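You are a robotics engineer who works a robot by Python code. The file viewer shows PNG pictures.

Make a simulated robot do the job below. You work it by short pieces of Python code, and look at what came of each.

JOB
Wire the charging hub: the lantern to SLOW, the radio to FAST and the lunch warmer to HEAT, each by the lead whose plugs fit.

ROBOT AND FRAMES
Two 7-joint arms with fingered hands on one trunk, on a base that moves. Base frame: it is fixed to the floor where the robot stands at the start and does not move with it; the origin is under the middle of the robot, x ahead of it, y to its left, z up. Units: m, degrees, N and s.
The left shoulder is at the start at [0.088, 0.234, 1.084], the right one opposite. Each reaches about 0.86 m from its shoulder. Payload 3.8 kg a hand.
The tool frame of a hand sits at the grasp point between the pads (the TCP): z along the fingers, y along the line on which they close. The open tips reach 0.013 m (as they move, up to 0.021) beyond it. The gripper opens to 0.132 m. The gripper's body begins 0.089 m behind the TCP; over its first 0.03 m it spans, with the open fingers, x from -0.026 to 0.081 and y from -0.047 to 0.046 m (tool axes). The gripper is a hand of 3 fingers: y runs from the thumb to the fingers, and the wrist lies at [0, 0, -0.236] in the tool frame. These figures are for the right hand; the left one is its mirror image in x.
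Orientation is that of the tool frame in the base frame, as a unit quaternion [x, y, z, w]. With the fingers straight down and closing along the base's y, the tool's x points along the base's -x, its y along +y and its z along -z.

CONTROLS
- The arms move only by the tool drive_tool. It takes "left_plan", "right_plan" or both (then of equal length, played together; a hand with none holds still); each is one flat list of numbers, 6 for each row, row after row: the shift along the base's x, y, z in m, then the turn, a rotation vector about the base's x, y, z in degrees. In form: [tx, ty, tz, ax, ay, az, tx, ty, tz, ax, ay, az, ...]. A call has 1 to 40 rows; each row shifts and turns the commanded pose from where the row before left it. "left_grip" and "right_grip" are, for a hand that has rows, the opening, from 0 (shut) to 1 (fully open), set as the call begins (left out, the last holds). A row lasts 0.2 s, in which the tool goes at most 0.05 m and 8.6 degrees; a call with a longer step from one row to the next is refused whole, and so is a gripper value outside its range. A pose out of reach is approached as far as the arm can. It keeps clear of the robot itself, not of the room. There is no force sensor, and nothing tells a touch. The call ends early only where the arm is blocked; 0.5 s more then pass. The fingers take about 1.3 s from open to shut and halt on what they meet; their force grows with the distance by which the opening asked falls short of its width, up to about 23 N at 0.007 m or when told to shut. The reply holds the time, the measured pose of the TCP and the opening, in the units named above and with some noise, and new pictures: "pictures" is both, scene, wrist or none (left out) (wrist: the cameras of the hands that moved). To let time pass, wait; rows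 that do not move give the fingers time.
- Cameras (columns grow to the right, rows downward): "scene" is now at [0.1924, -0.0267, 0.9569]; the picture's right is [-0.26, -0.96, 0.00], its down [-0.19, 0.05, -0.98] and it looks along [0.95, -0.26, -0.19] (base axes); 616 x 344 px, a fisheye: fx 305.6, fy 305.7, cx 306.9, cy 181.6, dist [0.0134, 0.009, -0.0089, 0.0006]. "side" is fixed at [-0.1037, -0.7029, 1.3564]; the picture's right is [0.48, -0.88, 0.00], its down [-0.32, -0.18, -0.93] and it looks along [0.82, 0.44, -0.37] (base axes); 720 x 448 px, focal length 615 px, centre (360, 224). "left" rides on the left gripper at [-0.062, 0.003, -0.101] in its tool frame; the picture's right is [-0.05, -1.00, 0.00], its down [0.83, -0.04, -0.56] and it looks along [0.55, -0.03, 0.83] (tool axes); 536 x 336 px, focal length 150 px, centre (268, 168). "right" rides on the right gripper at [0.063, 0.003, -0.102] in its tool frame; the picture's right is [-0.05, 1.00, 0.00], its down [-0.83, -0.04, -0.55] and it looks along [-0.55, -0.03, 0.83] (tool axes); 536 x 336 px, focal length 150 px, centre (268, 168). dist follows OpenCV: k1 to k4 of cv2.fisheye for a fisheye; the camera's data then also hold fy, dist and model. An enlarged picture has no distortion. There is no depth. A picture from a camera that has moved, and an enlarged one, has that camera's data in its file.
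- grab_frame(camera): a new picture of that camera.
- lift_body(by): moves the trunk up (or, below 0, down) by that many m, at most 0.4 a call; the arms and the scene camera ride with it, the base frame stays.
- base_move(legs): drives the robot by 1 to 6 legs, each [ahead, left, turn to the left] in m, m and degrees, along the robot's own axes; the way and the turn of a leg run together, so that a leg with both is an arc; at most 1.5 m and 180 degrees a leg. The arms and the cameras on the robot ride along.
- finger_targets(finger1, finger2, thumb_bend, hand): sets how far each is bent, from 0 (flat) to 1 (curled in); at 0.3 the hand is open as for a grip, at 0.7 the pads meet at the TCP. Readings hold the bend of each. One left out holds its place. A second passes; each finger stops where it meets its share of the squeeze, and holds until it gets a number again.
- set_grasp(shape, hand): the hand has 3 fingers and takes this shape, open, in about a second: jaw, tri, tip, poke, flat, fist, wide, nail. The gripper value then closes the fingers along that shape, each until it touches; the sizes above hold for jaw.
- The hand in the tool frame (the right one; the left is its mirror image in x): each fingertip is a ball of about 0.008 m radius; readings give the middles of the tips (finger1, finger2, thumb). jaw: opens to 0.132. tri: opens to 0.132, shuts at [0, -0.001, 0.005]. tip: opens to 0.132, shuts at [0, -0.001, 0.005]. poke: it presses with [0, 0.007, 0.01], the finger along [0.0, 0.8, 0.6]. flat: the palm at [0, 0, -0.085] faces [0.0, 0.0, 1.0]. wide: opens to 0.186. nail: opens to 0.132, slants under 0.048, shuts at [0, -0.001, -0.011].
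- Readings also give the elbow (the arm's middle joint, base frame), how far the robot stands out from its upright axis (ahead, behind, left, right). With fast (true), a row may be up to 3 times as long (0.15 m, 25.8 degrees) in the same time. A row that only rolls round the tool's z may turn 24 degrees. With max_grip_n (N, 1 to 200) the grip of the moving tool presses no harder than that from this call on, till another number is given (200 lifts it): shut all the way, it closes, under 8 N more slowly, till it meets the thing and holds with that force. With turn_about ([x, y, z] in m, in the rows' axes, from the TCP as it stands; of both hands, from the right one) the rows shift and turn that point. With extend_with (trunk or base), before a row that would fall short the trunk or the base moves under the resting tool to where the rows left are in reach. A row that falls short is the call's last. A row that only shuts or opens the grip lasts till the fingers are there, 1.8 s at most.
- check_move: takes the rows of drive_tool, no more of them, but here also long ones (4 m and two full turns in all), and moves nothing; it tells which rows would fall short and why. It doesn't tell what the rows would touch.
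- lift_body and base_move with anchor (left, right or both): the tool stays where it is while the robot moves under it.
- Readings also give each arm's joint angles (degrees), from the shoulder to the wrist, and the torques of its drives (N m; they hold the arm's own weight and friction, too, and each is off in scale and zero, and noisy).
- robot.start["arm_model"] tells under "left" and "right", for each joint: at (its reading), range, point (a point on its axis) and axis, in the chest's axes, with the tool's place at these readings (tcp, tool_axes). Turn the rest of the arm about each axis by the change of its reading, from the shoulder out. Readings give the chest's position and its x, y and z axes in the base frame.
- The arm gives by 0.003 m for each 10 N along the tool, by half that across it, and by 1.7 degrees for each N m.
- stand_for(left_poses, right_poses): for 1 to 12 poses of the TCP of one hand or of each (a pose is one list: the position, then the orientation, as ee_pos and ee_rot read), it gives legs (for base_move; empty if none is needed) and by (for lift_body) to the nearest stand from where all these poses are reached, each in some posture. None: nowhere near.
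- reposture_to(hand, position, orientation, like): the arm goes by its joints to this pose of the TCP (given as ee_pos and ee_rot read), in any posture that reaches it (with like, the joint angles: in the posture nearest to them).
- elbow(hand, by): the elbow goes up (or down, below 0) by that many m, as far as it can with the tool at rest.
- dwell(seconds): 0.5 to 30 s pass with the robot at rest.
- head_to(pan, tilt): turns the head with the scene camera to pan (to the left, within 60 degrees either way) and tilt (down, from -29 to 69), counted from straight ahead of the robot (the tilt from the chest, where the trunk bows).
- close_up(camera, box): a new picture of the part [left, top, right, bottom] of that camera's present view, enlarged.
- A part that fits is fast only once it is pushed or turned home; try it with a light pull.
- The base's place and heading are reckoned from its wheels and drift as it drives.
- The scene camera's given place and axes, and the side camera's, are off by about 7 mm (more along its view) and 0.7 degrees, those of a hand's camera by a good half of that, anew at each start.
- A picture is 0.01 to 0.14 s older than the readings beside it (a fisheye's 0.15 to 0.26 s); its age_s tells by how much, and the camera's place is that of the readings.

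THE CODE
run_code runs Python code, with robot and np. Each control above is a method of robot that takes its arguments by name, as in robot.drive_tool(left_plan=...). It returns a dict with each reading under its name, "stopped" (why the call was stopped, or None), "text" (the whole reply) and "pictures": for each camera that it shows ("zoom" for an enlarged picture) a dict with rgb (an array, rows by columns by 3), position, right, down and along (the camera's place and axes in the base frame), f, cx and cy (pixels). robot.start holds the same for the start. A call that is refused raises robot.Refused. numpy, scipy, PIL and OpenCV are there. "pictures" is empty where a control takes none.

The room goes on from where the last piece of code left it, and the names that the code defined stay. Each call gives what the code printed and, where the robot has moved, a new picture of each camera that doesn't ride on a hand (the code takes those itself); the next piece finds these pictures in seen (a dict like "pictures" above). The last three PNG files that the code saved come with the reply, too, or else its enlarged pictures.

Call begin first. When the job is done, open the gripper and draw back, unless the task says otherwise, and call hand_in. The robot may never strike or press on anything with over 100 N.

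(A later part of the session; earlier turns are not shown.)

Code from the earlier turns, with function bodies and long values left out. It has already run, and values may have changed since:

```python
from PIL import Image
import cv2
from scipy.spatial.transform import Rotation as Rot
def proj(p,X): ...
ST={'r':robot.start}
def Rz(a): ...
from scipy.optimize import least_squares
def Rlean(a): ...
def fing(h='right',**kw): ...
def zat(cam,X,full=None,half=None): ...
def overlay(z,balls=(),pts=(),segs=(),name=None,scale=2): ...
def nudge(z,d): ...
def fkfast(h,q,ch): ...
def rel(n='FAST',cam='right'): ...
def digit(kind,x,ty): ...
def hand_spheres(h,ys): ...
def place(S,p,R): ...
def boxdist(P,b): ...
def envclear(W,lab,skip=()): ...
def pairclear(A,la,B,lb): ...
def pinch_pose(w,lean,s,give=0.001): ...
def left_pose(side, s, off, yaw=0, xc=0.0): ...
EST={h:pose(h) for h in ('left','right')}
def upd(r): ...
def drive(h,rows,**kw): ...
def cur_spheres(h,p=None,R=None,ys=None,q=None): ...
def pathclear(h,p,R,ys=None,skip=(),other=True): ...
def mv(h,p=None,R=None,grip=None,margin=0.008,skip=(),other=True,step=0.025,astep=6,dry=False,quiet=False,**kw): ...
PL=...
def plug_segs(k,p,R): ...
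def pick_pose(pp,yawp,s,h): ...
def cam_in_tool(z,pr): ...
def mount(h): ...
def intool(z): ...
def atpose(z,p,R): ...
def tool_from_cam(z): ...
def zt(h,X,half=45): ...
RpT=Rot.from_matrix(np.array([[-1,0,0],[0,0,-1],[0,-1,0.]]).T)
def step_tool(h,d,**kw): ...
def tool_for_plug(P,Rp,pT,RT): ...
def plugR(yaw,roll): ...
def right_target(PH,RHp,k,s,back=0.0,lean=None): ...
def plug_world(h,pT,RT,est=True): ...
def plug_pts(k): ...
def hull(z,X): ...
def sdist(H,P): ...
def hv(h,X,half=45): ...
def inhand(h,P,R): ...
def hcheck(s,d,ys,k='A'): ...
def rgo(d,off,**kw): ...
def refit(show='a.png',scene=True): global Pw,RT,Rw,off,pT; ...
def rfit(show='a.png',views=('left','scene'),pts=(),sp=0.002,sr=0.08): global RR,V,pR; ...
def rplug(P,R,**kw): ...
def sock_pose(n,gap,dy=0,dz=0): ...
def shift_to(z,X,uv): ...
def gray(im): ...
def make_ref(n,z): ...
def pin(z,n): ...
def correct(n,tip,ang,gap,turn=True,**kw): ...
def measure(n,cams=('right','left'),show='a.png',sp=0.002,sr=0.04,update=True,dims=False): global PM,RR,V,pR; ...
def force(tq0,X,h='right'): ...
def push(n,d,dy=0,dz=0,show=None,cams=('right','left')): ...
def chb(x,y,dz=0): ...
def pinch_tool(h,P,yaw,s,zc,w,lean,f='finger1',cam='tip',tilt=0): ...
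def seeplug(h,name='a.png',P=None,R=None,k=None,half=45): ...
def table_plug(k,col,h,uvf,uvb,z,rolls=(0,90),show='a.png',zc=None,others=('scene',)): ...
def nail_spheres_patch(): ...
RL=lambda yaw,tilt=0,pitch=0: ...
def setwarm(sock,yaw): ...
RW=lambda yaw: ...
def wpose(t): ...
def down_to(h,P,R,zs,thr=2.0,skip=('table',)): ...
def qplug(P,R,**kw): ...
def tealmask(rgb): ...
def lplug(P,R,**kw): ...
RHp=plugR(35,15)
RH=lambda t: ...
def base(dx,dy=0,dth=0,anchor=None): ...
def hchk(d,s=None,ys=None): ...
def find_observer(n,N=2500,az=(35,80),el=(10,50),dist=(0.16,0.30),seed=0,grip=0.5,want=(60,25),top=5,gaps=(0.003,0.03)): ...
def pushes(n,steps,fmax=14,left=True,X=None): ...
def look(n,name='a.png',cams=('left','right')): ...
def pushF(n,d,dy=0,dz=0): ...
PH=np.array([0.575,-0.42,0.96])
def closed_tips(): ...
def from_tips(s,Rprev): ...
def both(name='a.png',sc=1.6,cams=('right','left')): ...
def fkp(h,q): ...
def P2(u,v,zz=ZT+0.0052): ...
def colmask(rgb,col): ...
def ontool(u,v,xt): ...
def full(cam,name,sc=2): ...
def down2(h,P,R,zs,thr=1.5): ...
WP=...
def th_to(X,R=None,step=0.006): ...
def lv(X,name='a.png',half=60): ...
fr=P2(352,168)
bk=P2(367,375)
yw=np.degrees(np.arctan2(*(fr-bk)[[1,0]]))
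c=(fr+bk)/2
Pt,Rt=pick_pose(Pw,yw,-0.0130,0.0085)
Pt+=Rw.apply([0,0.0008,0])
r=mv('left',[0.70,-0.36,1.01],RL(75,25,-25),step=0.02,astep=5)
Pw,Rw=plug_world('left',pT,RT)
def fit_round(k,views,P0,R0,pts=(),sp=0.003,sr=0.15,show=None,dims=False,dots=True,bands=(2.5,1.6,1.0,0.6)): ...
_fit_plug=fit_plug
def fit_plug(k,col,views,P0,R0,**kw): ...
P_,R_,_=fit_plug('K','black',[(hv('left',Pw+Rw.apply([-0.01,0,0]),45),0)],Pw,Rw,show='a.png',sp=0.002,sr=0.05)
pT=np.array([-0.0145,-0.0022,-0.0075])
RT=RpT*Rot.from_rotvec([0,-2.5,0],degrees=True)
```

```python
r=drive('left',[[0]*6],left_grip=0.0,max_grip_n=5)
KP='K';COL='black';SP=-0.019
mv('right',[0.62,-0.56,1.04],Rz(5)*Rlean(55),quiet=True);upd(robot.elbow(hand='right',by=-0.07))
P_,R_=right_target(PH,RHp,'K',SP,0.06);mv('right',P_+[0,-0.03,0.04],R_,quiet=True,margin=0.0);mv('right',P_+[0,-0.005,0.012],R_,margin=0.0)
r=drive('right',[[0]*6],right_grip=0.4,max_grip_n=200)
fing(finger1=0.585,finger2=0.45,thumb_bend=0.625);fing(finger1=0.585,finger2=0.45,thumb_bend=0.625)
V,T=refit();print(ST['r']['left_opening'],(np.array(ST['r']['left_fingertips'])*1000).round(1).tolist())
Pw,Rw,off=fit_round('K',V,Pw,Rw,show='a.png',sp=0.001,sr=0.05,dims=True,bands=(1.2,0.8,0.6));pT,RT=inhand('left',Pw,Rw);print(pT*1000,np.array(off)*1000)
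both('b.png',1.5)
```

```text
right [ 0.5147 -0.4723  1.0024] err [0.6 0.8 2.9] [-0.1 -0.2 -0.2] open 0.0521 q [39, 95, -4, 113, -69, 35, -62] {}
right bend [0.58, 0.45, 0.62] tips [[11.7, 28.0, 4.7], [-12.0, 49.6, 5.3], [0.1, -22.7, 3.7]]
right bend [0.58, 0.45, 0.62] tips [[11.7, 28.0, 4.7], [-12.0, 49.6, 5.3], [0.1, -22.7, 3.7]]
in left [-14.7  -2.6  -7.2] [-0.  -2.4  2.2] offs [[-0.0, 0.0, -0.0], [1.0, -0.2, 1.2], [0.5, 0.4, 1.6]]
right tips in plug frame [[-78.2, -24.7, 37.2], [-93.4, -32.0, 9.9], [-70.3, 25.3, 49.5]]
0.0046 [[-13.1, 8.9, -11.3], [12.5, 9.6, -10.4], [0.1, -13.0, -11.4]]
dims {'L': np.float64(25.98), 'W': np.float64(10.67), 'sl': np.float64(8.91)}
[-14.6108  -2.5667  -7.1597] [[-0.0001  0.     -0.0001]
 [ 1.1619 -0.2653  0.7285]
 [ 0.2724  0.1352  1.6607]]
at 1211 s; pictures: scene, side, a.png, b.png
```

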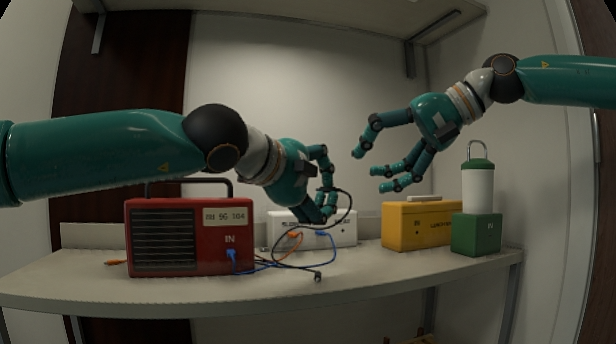

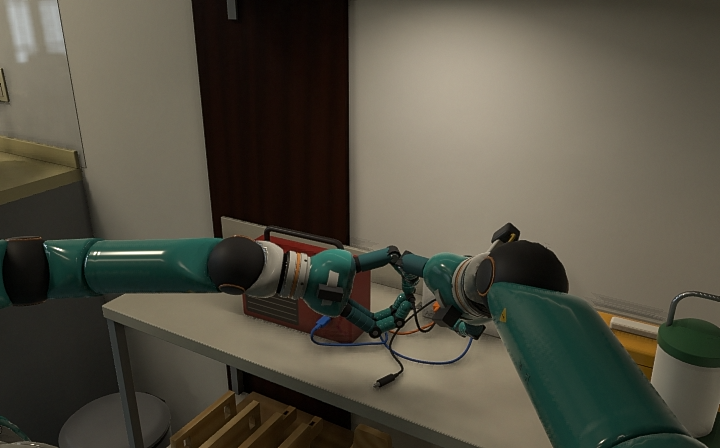

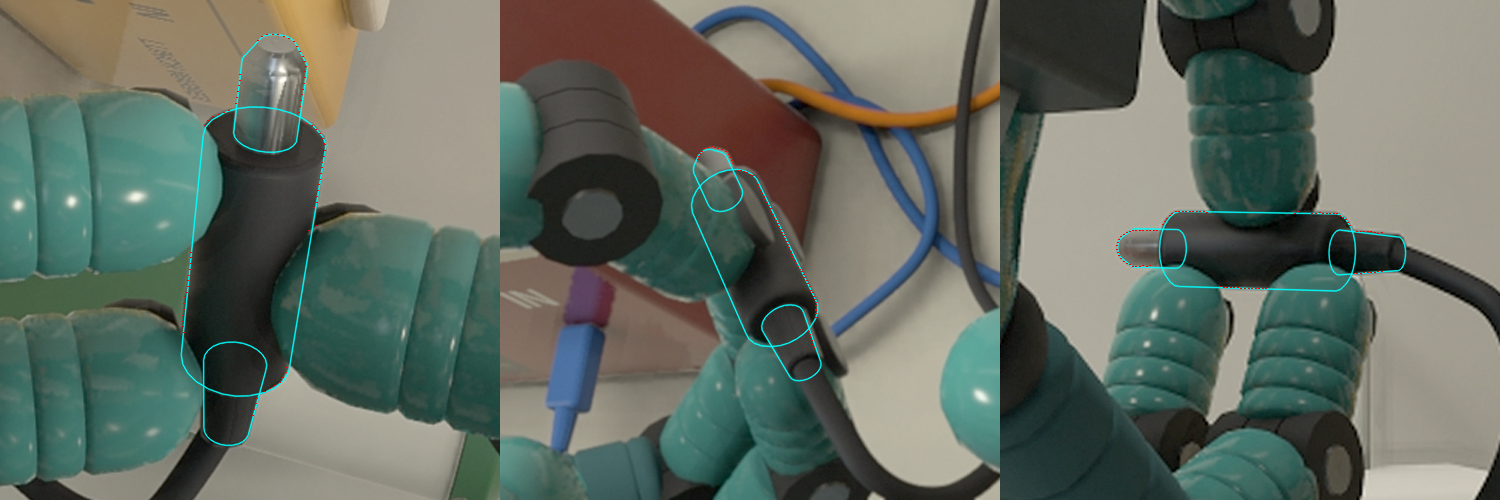

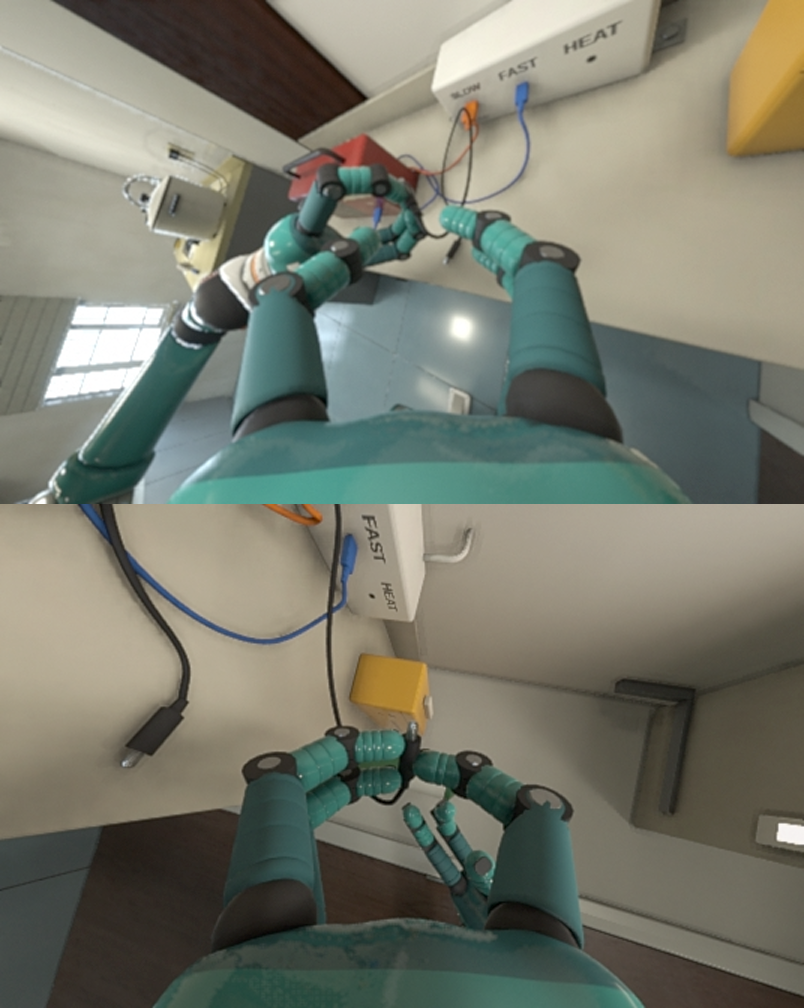

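```python
PL['K'].update(L=0.026,W=0.0107,T=0.0107,sl=0.009)
print(ST['r']['right_elbow'],ST['r']['stands out'])
LT=lambda:RT.inv().apply(np.array(ST['r']['left_fingertips'])-pT)
print((LT()*1000).round(1))
for s in (-0.019,-0.020,-0.021,-0.022):
    print(s,[(ph,(np.linalg.norm(LT()-[s,0.013*np.cos(np.radians(ph)),0.013*np.sin(np.radians(ph))],axis=1)*1000).round(1).tolist()[1:]) for ph in (-12,-8,-4,0)])
SP=-0.021
rgo((-0.03,0,0.022),off[1]);upd(robot.dwell(seconds=0.5));V,T=refit();both('b.png',1.5);print(ST['r']['left_opening'])
```

```text
[0.1005, -0.7537, 1.0845] [0.642, 0.28, 0.314, 0.62]
[[ -1.7   4.2 -11.4]
 [-27.4   4.6 -11.1]
 [-14.1   5.   11. ]]
-0.019 [(-12, [14.4, 16.5]), (-8, [15.0, 15.8]), (-4, [15.6, 15.2]), (0, [16.2, 14.5])]
-0.02 [(-12, [13.8, 16.8]), (-8, [14.5, 16.2]), (-4, [15.1, 15.5]), (0, [15.7, 14.9])]
-0.021 [(-12, [13.3, 17.2]), (-8, [14.0, 16.6]), (-4, [14.6, 15.9]), (0, [15.3, 15.3])]
-0.022 [(-12, [12.8, 17.6]), (-8, [13.5, 17.0]), (-4, [14.2, 16.4]), (0, [14.9, 15.8])]
right [ 0.5305 -0.4582  0.9809] err [ 0.  -0.6  2.2] [0.2 0.3 0.1] open 0.0367 q [47, 88, -11, 109, -72, 39, -66] {}
in left [-14.6  -2.6  -7.2] [-0.1 -2.2  2.6] offs [[-0.0, 0.0, -0.0], [0.4, -0.7, 0.3], [0.1, 0.3, 1.6]]
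right tips in plug frame [[-55.7, -27.7, 15.1], [-70.7, -35.8, -12.0], [-49.5, 22.2, 26.6]]
0.0046
at 1213 s; pictures: scene, side, a.png, b.png
```

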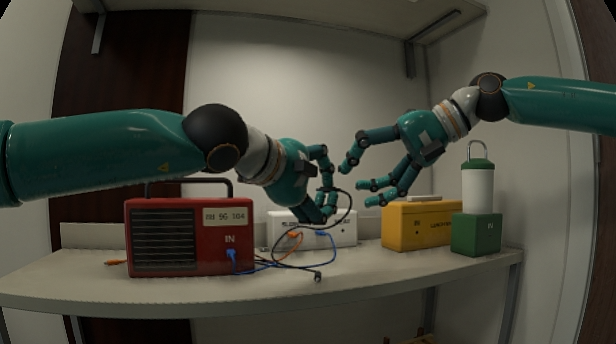

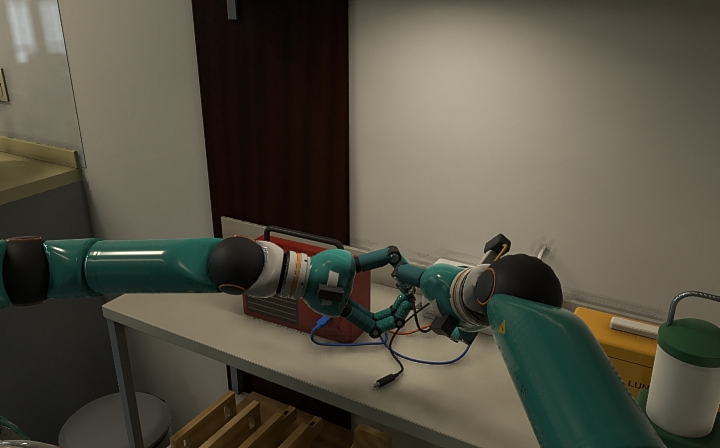

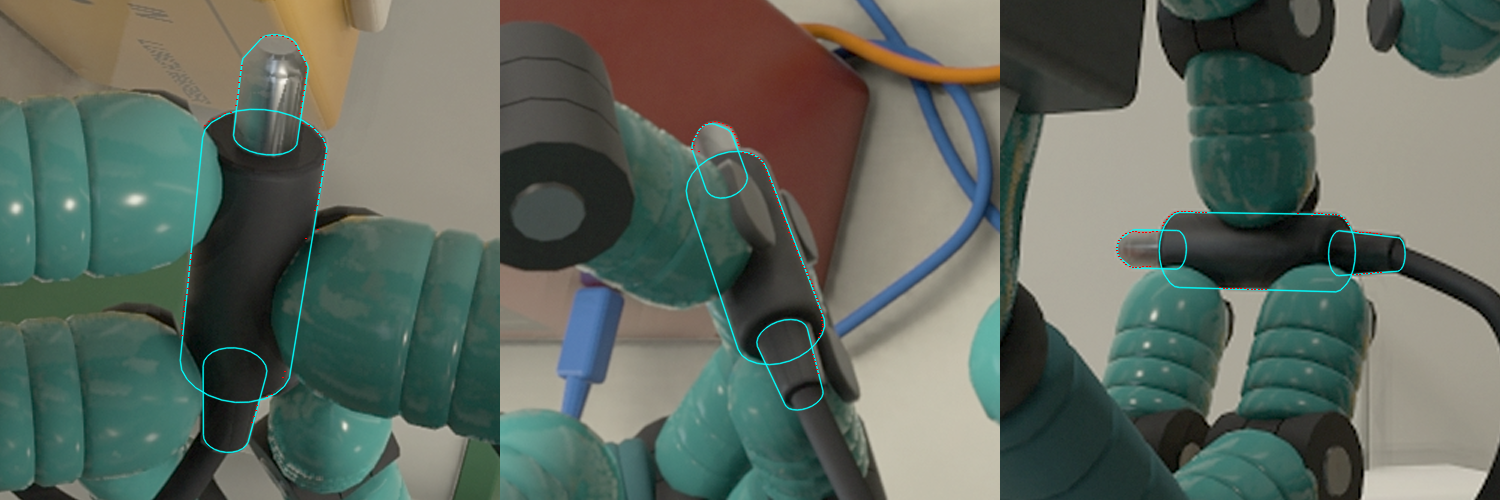

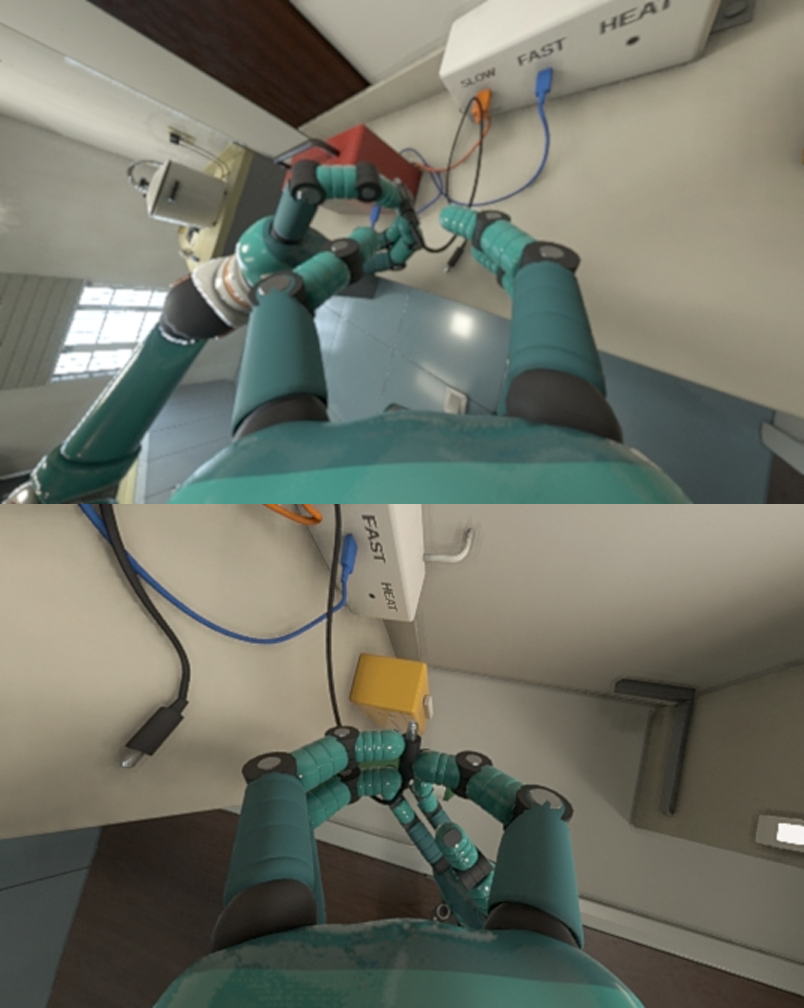

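```python
rgo((-0.014,0,0.009),off[1],quiet=True);upd(robot.dwell(seconds=0.5));V,T=refit()
rgo((-0.005,0.001,0.0025),off[1],quiet=True);rgo((0,0.0005,0.0005),off[1]);upd(robot.dwell(seconds=0.5))
fing(finger1=0.65,thumb_bend=0.65);V,T=refit();closed_tips();print(ST['r']['left_opening'])
def views3(name='b.png',V_=None):
    p,R=EST['right'];T=p+off[1]+R.apply(np.array(ST['r']['right_fingertips']));ims=[]
    for (z,s),o in zip(V,off):
        z=nudge(z,np.r_[o,0,0,0]);z=dict(z);z['rgb']=(255*(z['rgb']/255.)**0.65).astype(np.uint8);im=overlay(z,T,scale=1.5)
        c=(proj(z,Pw+Rw.apply([-0.018,0,0]))*1.5).astype(int);hh=250;x0=int(np.clip(c[0]-hh,0,im.shape[1]-2*hh));y0=int(np.clip(c[1]-hh,0,im.shape[0]-2*hh));ims.append(im[y0:y0+2*hh,x0:x0+2*hh])
    Image.fromarray(np.hstack(ims)).save(name)
views3()
```

```text
in left [-14.6  -2.9  -7.2] [-0.1 -1.5  2.9] offs [[-0.0, 0.0, -0.0], [0.8, -0.8, 0.1], [0.2, 0.3, 1.7]]
right tips in plug frame [[-38.7, -28.3, 0.5], [-53.5, -36.3, -26.9], [-32.3, 21.5, 12.0]]
right [ 0.5502 -0.4332  0.9598] err [-0.8  0.6  0.2] [ 0.1 -0.1 -0.2] open 0.0367 q [56, 82, -20, 108, -81, 39, -61] {}
right bend [0.65, 0.45, 0.65] tips [[11.7, 16.7, 5.2], [-12.0, 49.6, 5.3], [0.1, -17.7, 4.0]]
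in left [-14.5  -2.9  -7. ] [-0.1 -1.5  2.8] offs [[-0.0, 0.0, -0.0], [0.1, -0.0, 0.3], [-0.0, 0.0, 1.7]]
right tips in plug frame [[-21.8, -15.3, -2.3], [-39.9, -33.3, -33.8], [-20.0, 20.6, 3.3]]
closed F1 [-20.9 -11.5  -0.6] thumb [-22.4  11.5  -0.8] gaps 3.7 9.0
0.0047
at 1217 s; pictures: scene, side, a.png, b.png
```

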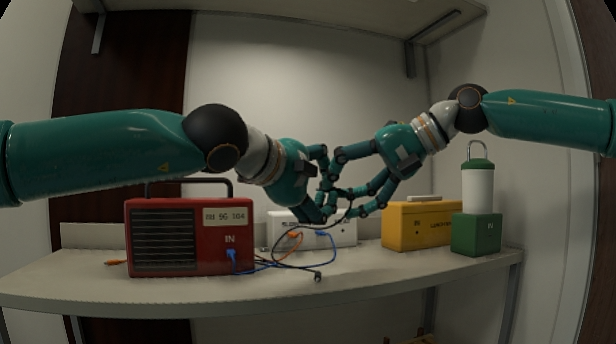

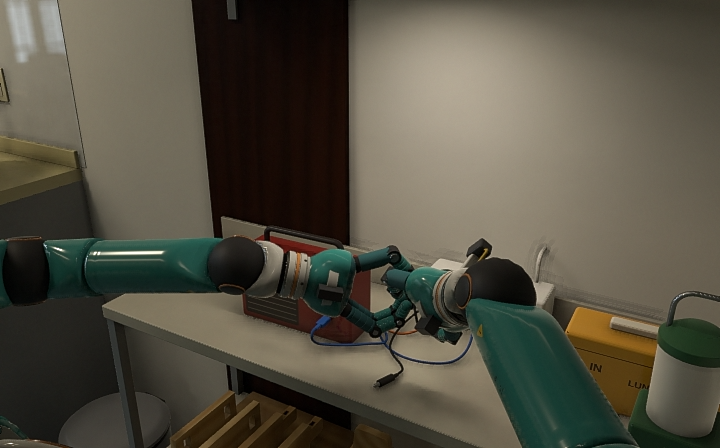

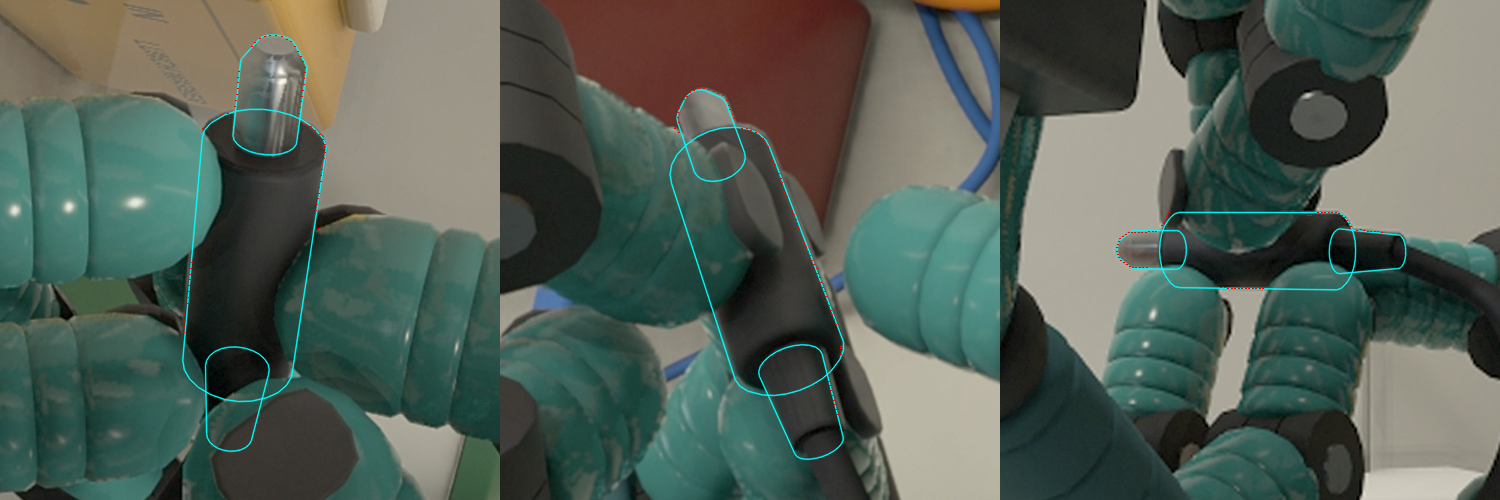

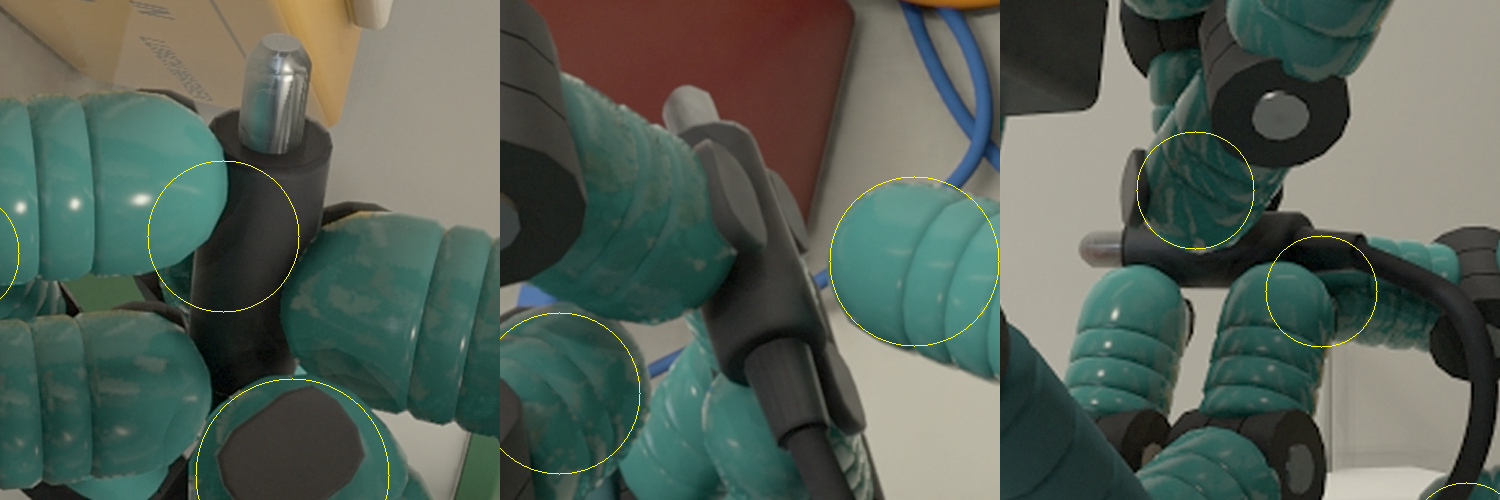

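```python
drive('right',[list(Rw.apply([0.0005,-0.001,0.0002]))+[0,0,0]]);upd(robot.dwell(seconds=0.5))
fing(finger1=0.69,thumb_bend=0.69);V,T=refit(show='c.png');closed_tips()
fing(finger1=0.78,thumb_bend=0.78);V,T=refit();views3();print(ST['r']['left_opening'],(LT()*1000).round(1).tolist())
```

```text
right bend [0.69, 0.45, 0.69] tips [[13.0, 9.4, 4.8], [-12.0, 49.6, 5.3], [-0.4, -13.2, 5.9]]
in left [-14.6  -2.5  -7.1] [-0.  -0.4 -0.7] offs [[-0.0, 0.0, 0.0], [0.2, -0.7, -0.5], [-0.0, -0.0, 1.2]]
right tips in plug frame [[-19.3, -12.4, 1.3], [-37.0, -37.4, -34.8], [-20.6, 13.8, -0.4]]
closed F1 [-19.2 -11.5   1.6] thumb [-21.1  11.5  -1.5] gaps 0.8 2.3
right bend [0.65, 0.45, 0.72] tips [[12.3, 16.1, 6.0], [-12.0, 49.6, 5.3], [-1.1, 0.1, -1.9]]
in left [-13.3  -3.8  -7.5] [-0.1 -7.6  2. ] offs [[0.0, 0.0, -0.0], [0.9, -0.3, 0.1], [0.6, 0.9, 2.2]]
right tips in plug frame [[-18.7, -17.4, -0.9], [-40.9, -35.9, -30.6], [-28.0, 2.8, 0.3]]
0.0046 [[-1.8, 3.9, -12.6], [-27.0, 3.2, -10.3], [-11.9, 4.3, 10.9]]
at 1220 s; pictures: scene, side, c.png, a.png, b.png
```

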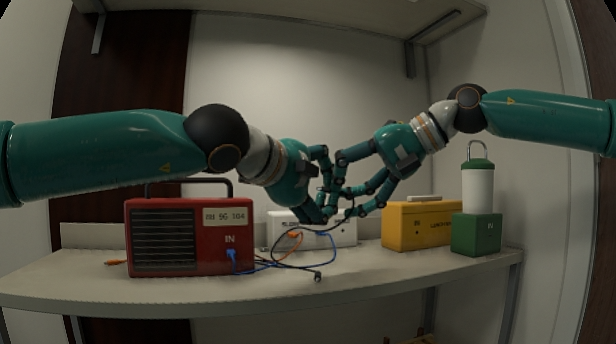

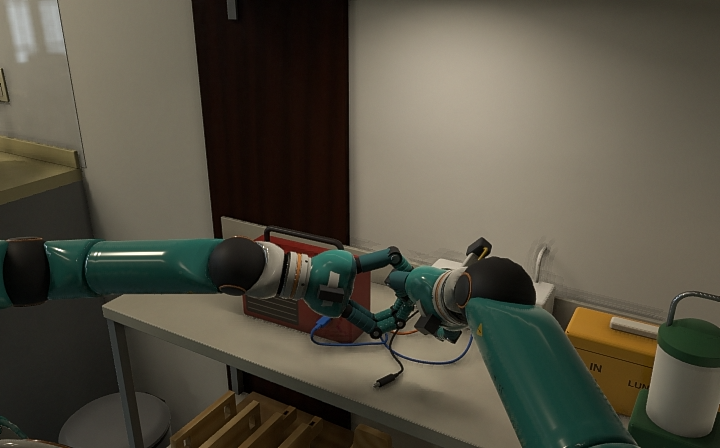

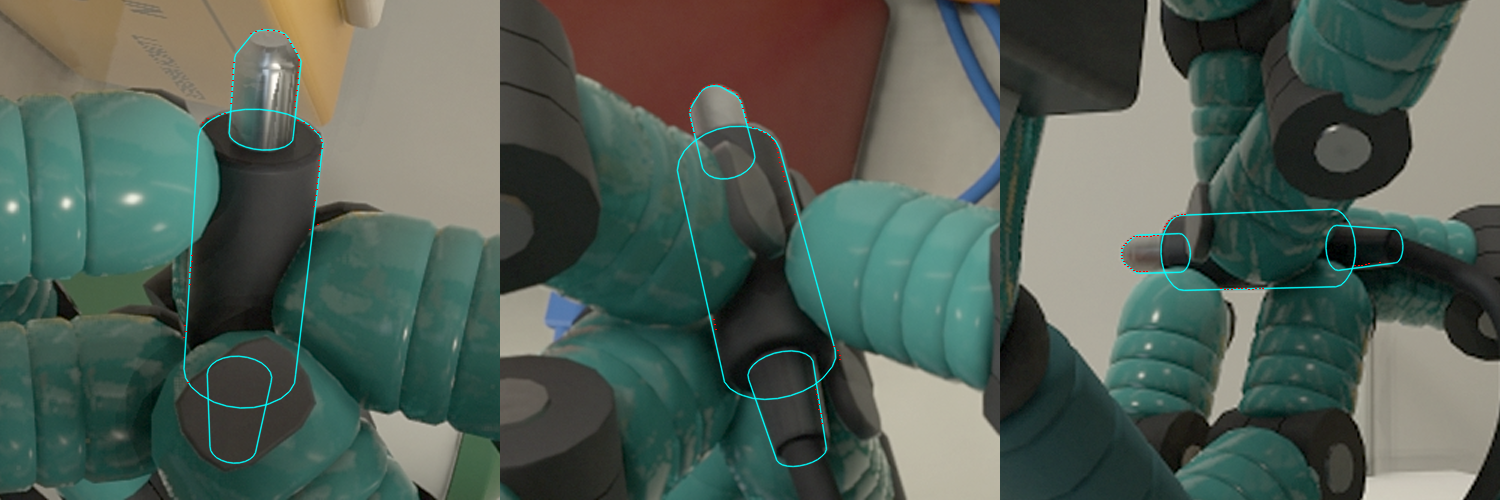

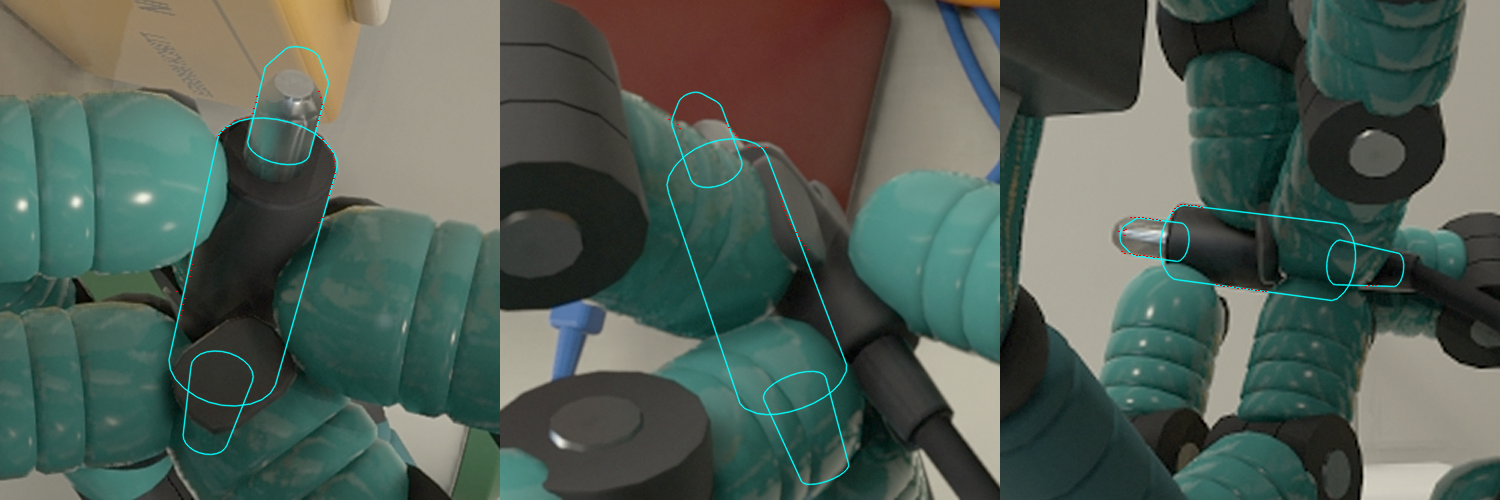

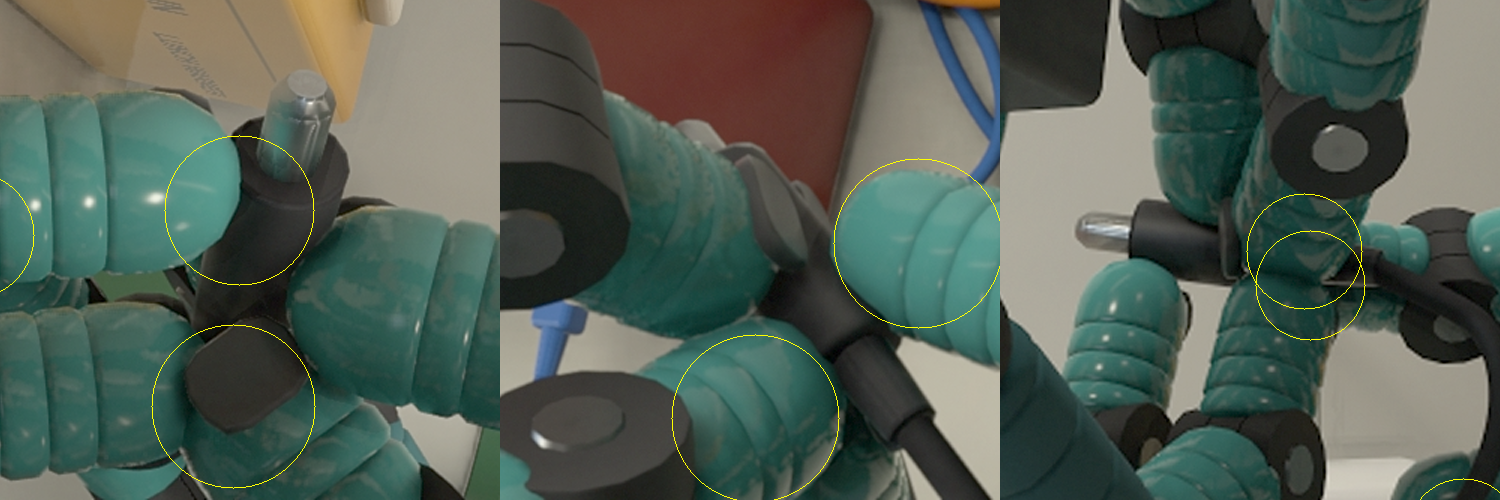

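```python
def raw3(name='b.png',c=None):
    c=Pw+Rw.apply([-0.014,0,0]) if c is None else c;ims=[]
    for z in (hv('left',c),hv('right',c),zat('scene',c,half=26)):
        z=dict(z);z['rgb']=(255*(z['rgb']/255.)**0.65).astype(np.uint8);im=overlay(z,scale=1.5)
        u=(proj(z,c)*1.5).astype(int);hh=250;x0=int(np.clip(u[0]-hh,0,im.shape[1]-2*hh));y0=int(np.clip(u[1]-hh,0,im.shape[0]-2*hh));ims.append(im[y0:y0+2*hh,x0:x0+2*hh])
    Image.fromarray(np.hstack(ims)).save(name)
fing(thumb_bend=0.745);fing(finger1=0.80);raw3('a.png')
fing(thumb_bend=0.728);fing(finger1=0.80);raw3('b.png')
```

```text
right bend [0.68, 0.45, 0.7] tips [[11.6, 11.6, 4.7], [-12.0, 49.6, 5.3], [-0.5, -5.8, 4.9]]
right bend [0.68, 0.45, 0.7] tips [[11.8, 11.6, 6.3], [-12.0, 49.6, 5.3], [-0.5, -5.8, 4.9]]
right bend [0.7, 0.45, 0.67] tips [[11.3, 8.8, 3.8], [-12.0, 49.6, 5.3], [-0.5, -9.3, 0.6]]
right bend [0.7, 0.45, 0.67] tips [[11.3, 8.8, 3.8], [-12.0, 49.6, 5.3], [-0.5, -9.3, 0.6]]
at 1224 s; pictures: scene, side, a.png, b.png
```

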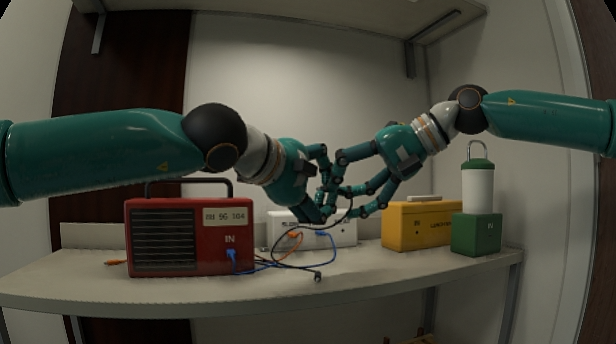

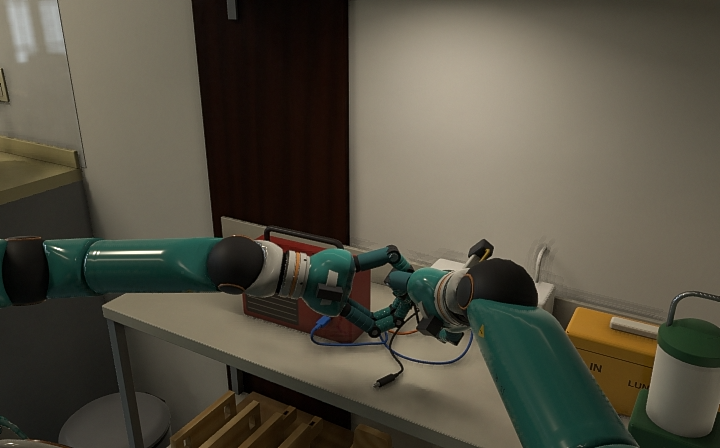

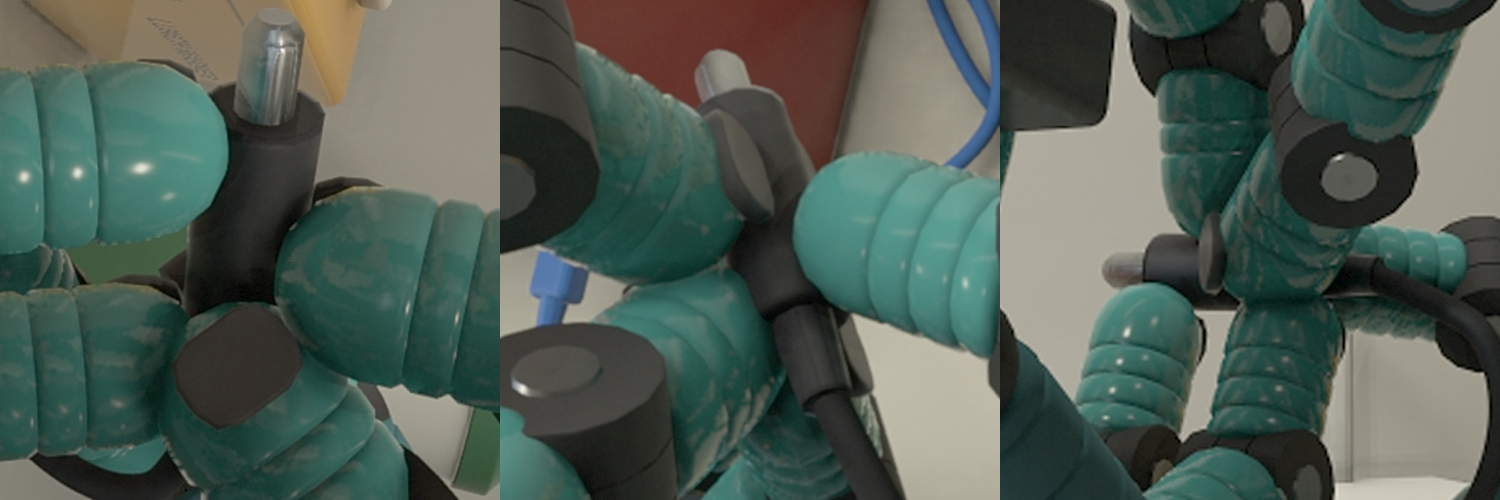

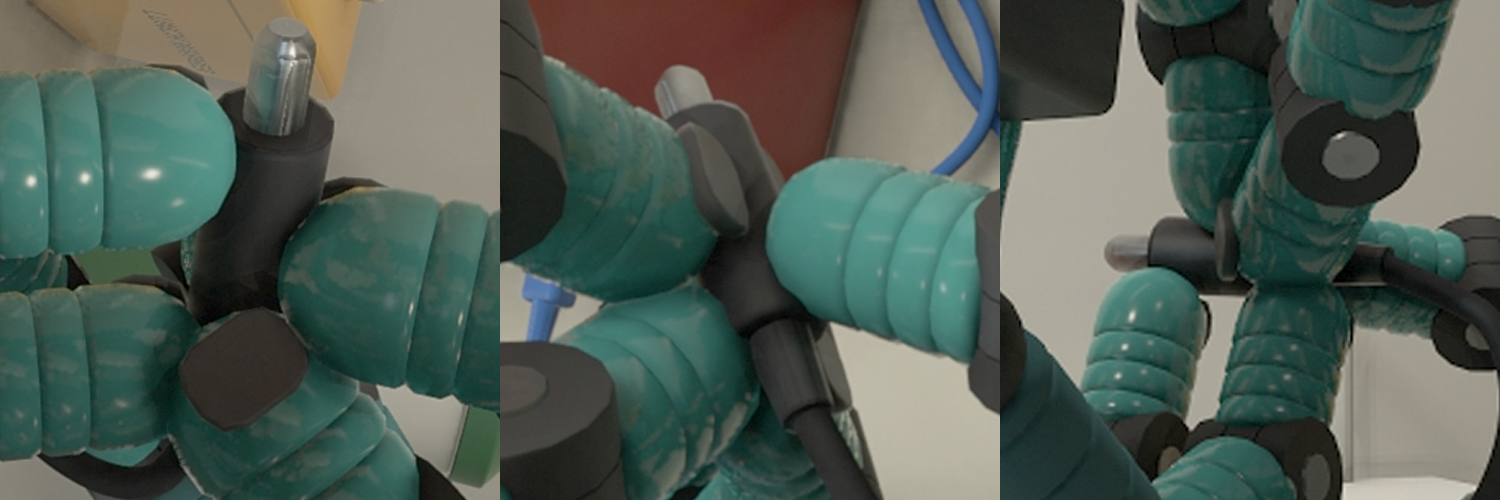

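```python
pT=np.array([-0.0146,-0.0025,-0.0072]);RT=RpT*Rot.from_rotvec([0,-1.0,2.0],degrees=True)
V,T=refit();V,T=refit();views3()
```

```text
in left [-14.2  -2.9  -7.8] [ 0.  -2.8  3.7] offs [[0.0, 0.0, -0.0], [0.5, -0.9, -0.8], [0.2, 0.6, 1.2]]
right tips in plug frame [[-21.2, -10.5, 1.0], [-40.8, -35.5, -33.7], [-24.6, 11.1, 0.9]]
in left [-14.2  -2.9  -7.9] [ 0.  -2.7  4.1] offs [[-0.0, 0.0, -0.0], [0.4, -0.9, -0.6], [0.2, 0.7, 1.2]]
right tips in plug frame [[-21.4, -10.4, 1.2], [-41.1, -35.3, -33.5], [-24.7, 11.1, 1.1]]
at 1224 s; pictures: a.png, b.png
```

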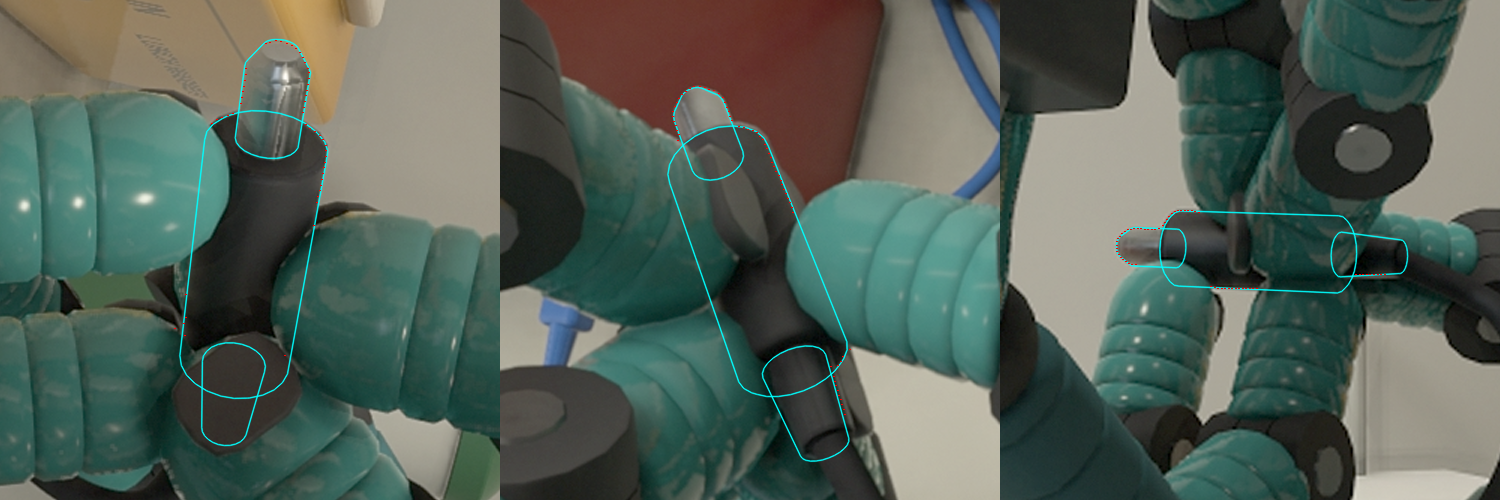

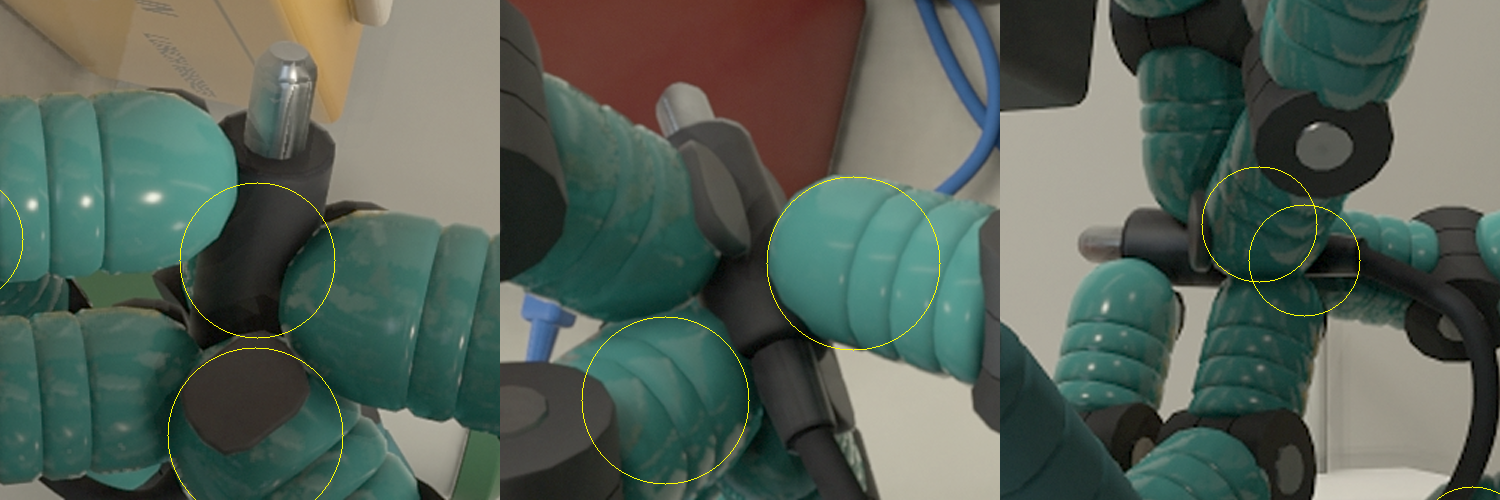

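```python
pR,RR=inhand('right',Pw-off[1],Rw)
r=drive('left',[[0]*6]*3,left_grip=0.10);print(r['left_opening'],(np.array(r['right_fingertips'])*1000).round(1).tolist())
rfit('a.png');r=upd(robot.dwell(seconds=3));rfit('b.png')
```

```text
0.0128 [[11.3, 8.8, 3.8], [-12.0, 49.6, 5.3], [-0.5, -9.3, 0.6]]
in right [14.3  -6.86 22.8 ] rot vs nominal [ 1.1 -1.8  4.5] offs [[0.0, -0.0, 0.0], [0.1, 0.3, -0.7], [0.1, 0.7, 0.9]]
tips in plug frame [[-22.4, -10.5, 1.6], [-44.2, -33.9, -32.9], [-24.3, 11.3, 1.5]]
in right [14.17 -6.84 22.91] rot vs nominal [ 1.1 -1.6  4.5] offs [[-0.0, -0.0, -0.0], [0.2, 0.5, -0.6], [0.2, 0.9, 1.0]]
tips in plug frame [[-22.5, -10.5, 1.6], [-44.1, -33.9, -32.9], [-24.3, 11.2, 1.6]]
at 1229 s; pictures: scene, side, a.png, b.png
```

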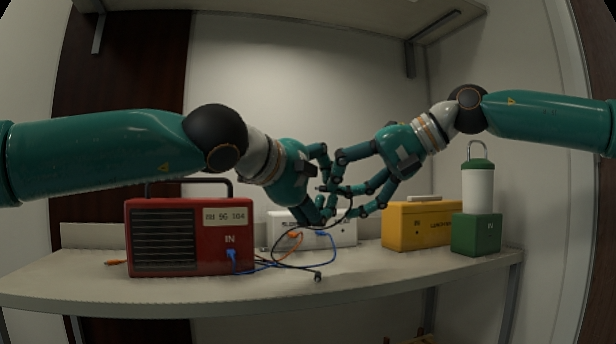

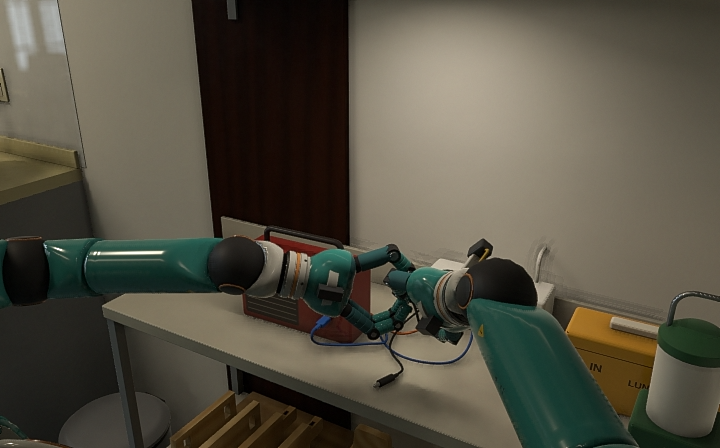

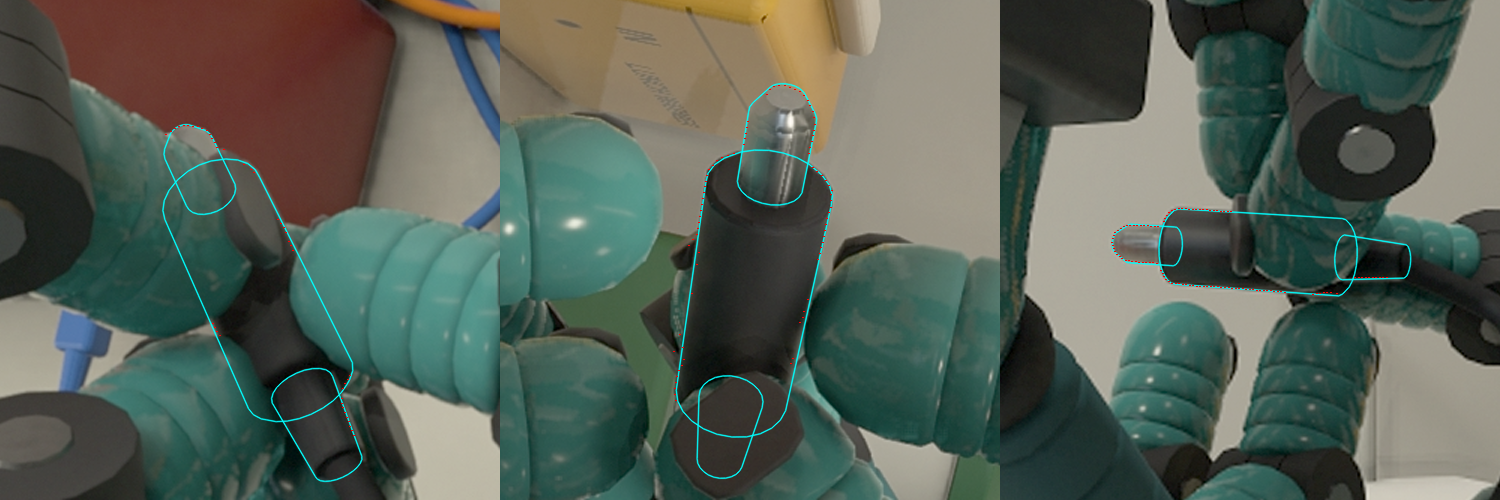

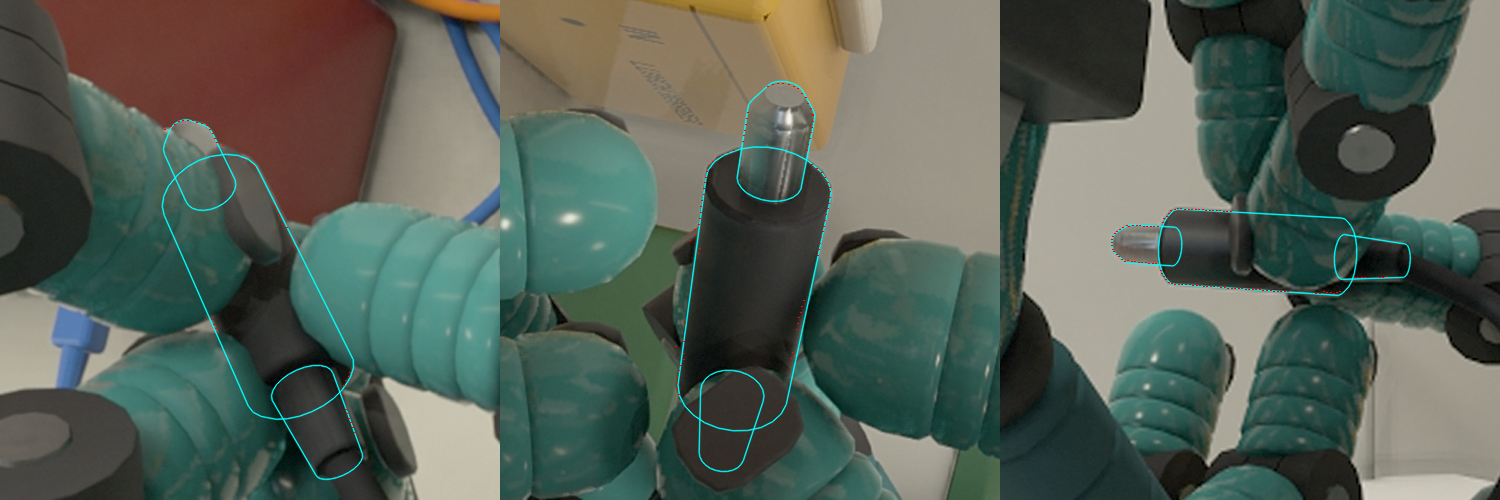

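```python
r=drive('left',[[0]*6]*4,left_grip=0.34);print(r['left_opening'],(LT()*1000).round(1).tolist())
p,R=EST['left'];d=R.apply([-0.25,0,-1]);d/=np.linalg.norm(d);drive('left',[list(d*0.008)+[0,0,0]]*3+[list(R.apply([0,0,-0.012])+[0,0,0.004])+[0,0,0]]*4);upd(robot.dwell(seconds=0.5))
rfit('a.png');print(EST['left'][0],ST['r']['left_joint angles'])
W,lab,_=cur_spheres('left',ys=[0.075]*3);print({k:(round(v[0]*1000),v[1]) for k,v in envclear(W,lab).items() if v[0]<0.04})
g=full('right','b.png',1.6)
OB=find_observer('HEAT',N=2500,want=(62,28),el=(10,50))
```

```text
0.0466 [[-4.3, 2.4, -32.5], [-27.5, 5.9, -31.1], [-12.7, 4.3, 30.5]]
in right [14.12 -6.95 22.98] rot vs nominal [ 1.1 -1.9  5. ] offs [[0.0, -0.0, 0.0], [-0.5, 1.3, -1.4], [0.2, 0.9, 0.8]]
tips in plug frame [[-22.6, -10.4, 1.8], [-44.6, -33.7, -32.7], [-24.3, 11.3, 1.7]]
[ 0.5327 -0.3744  0.9904] [95.6, 36.1, -58.2, 101.9, -148.7, 37.9, 48.8]
{}
0.276 [ 0.66  -0.449  0.972] z [ 0.62 -0.73 -0.3 ] x [-0.77 -0.63 -0.05] [ 112.   17.  -72.   54. -128.   19.   31.] az/el/d 64 33 0.261
0.284 [ 0.615 -0.44   0.932] z [ 0.53 -0.79 -0.32] x [-0.84 -0.42 -0.35] [ 111.   24.  -81.   67. -137.   15.   26.] az/el/d 57 27 0.265
0.308 [ 0.662 -0.442  0.954] z [ 0.83 -0.36 -0.42] x [-0.5  -0.82 -0.28] [ 115.    6.  -69.   50. -154.   50.   47.] az/el/d 53 34 0.268
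0.309 [ 0.682 -0.445  0.977] z [ 0.78 -0.49 -0.38] x [-0.62 -0.65 -0.43] [ 118.    9.  -73.   46. -143.   36.   28.] az/el/d 61 41 0.271
0.312 [ 0.609 -0.43   0.921] z [ 0.61 -0.43 -0.67] x [-0.63 -0.77 -0.09] [ 115.   13.  -69.   60. -128.   55.   38.] az/el/d 51 28 0.28
at 1233 s; pictures: scene, side, a.png, b.png
```

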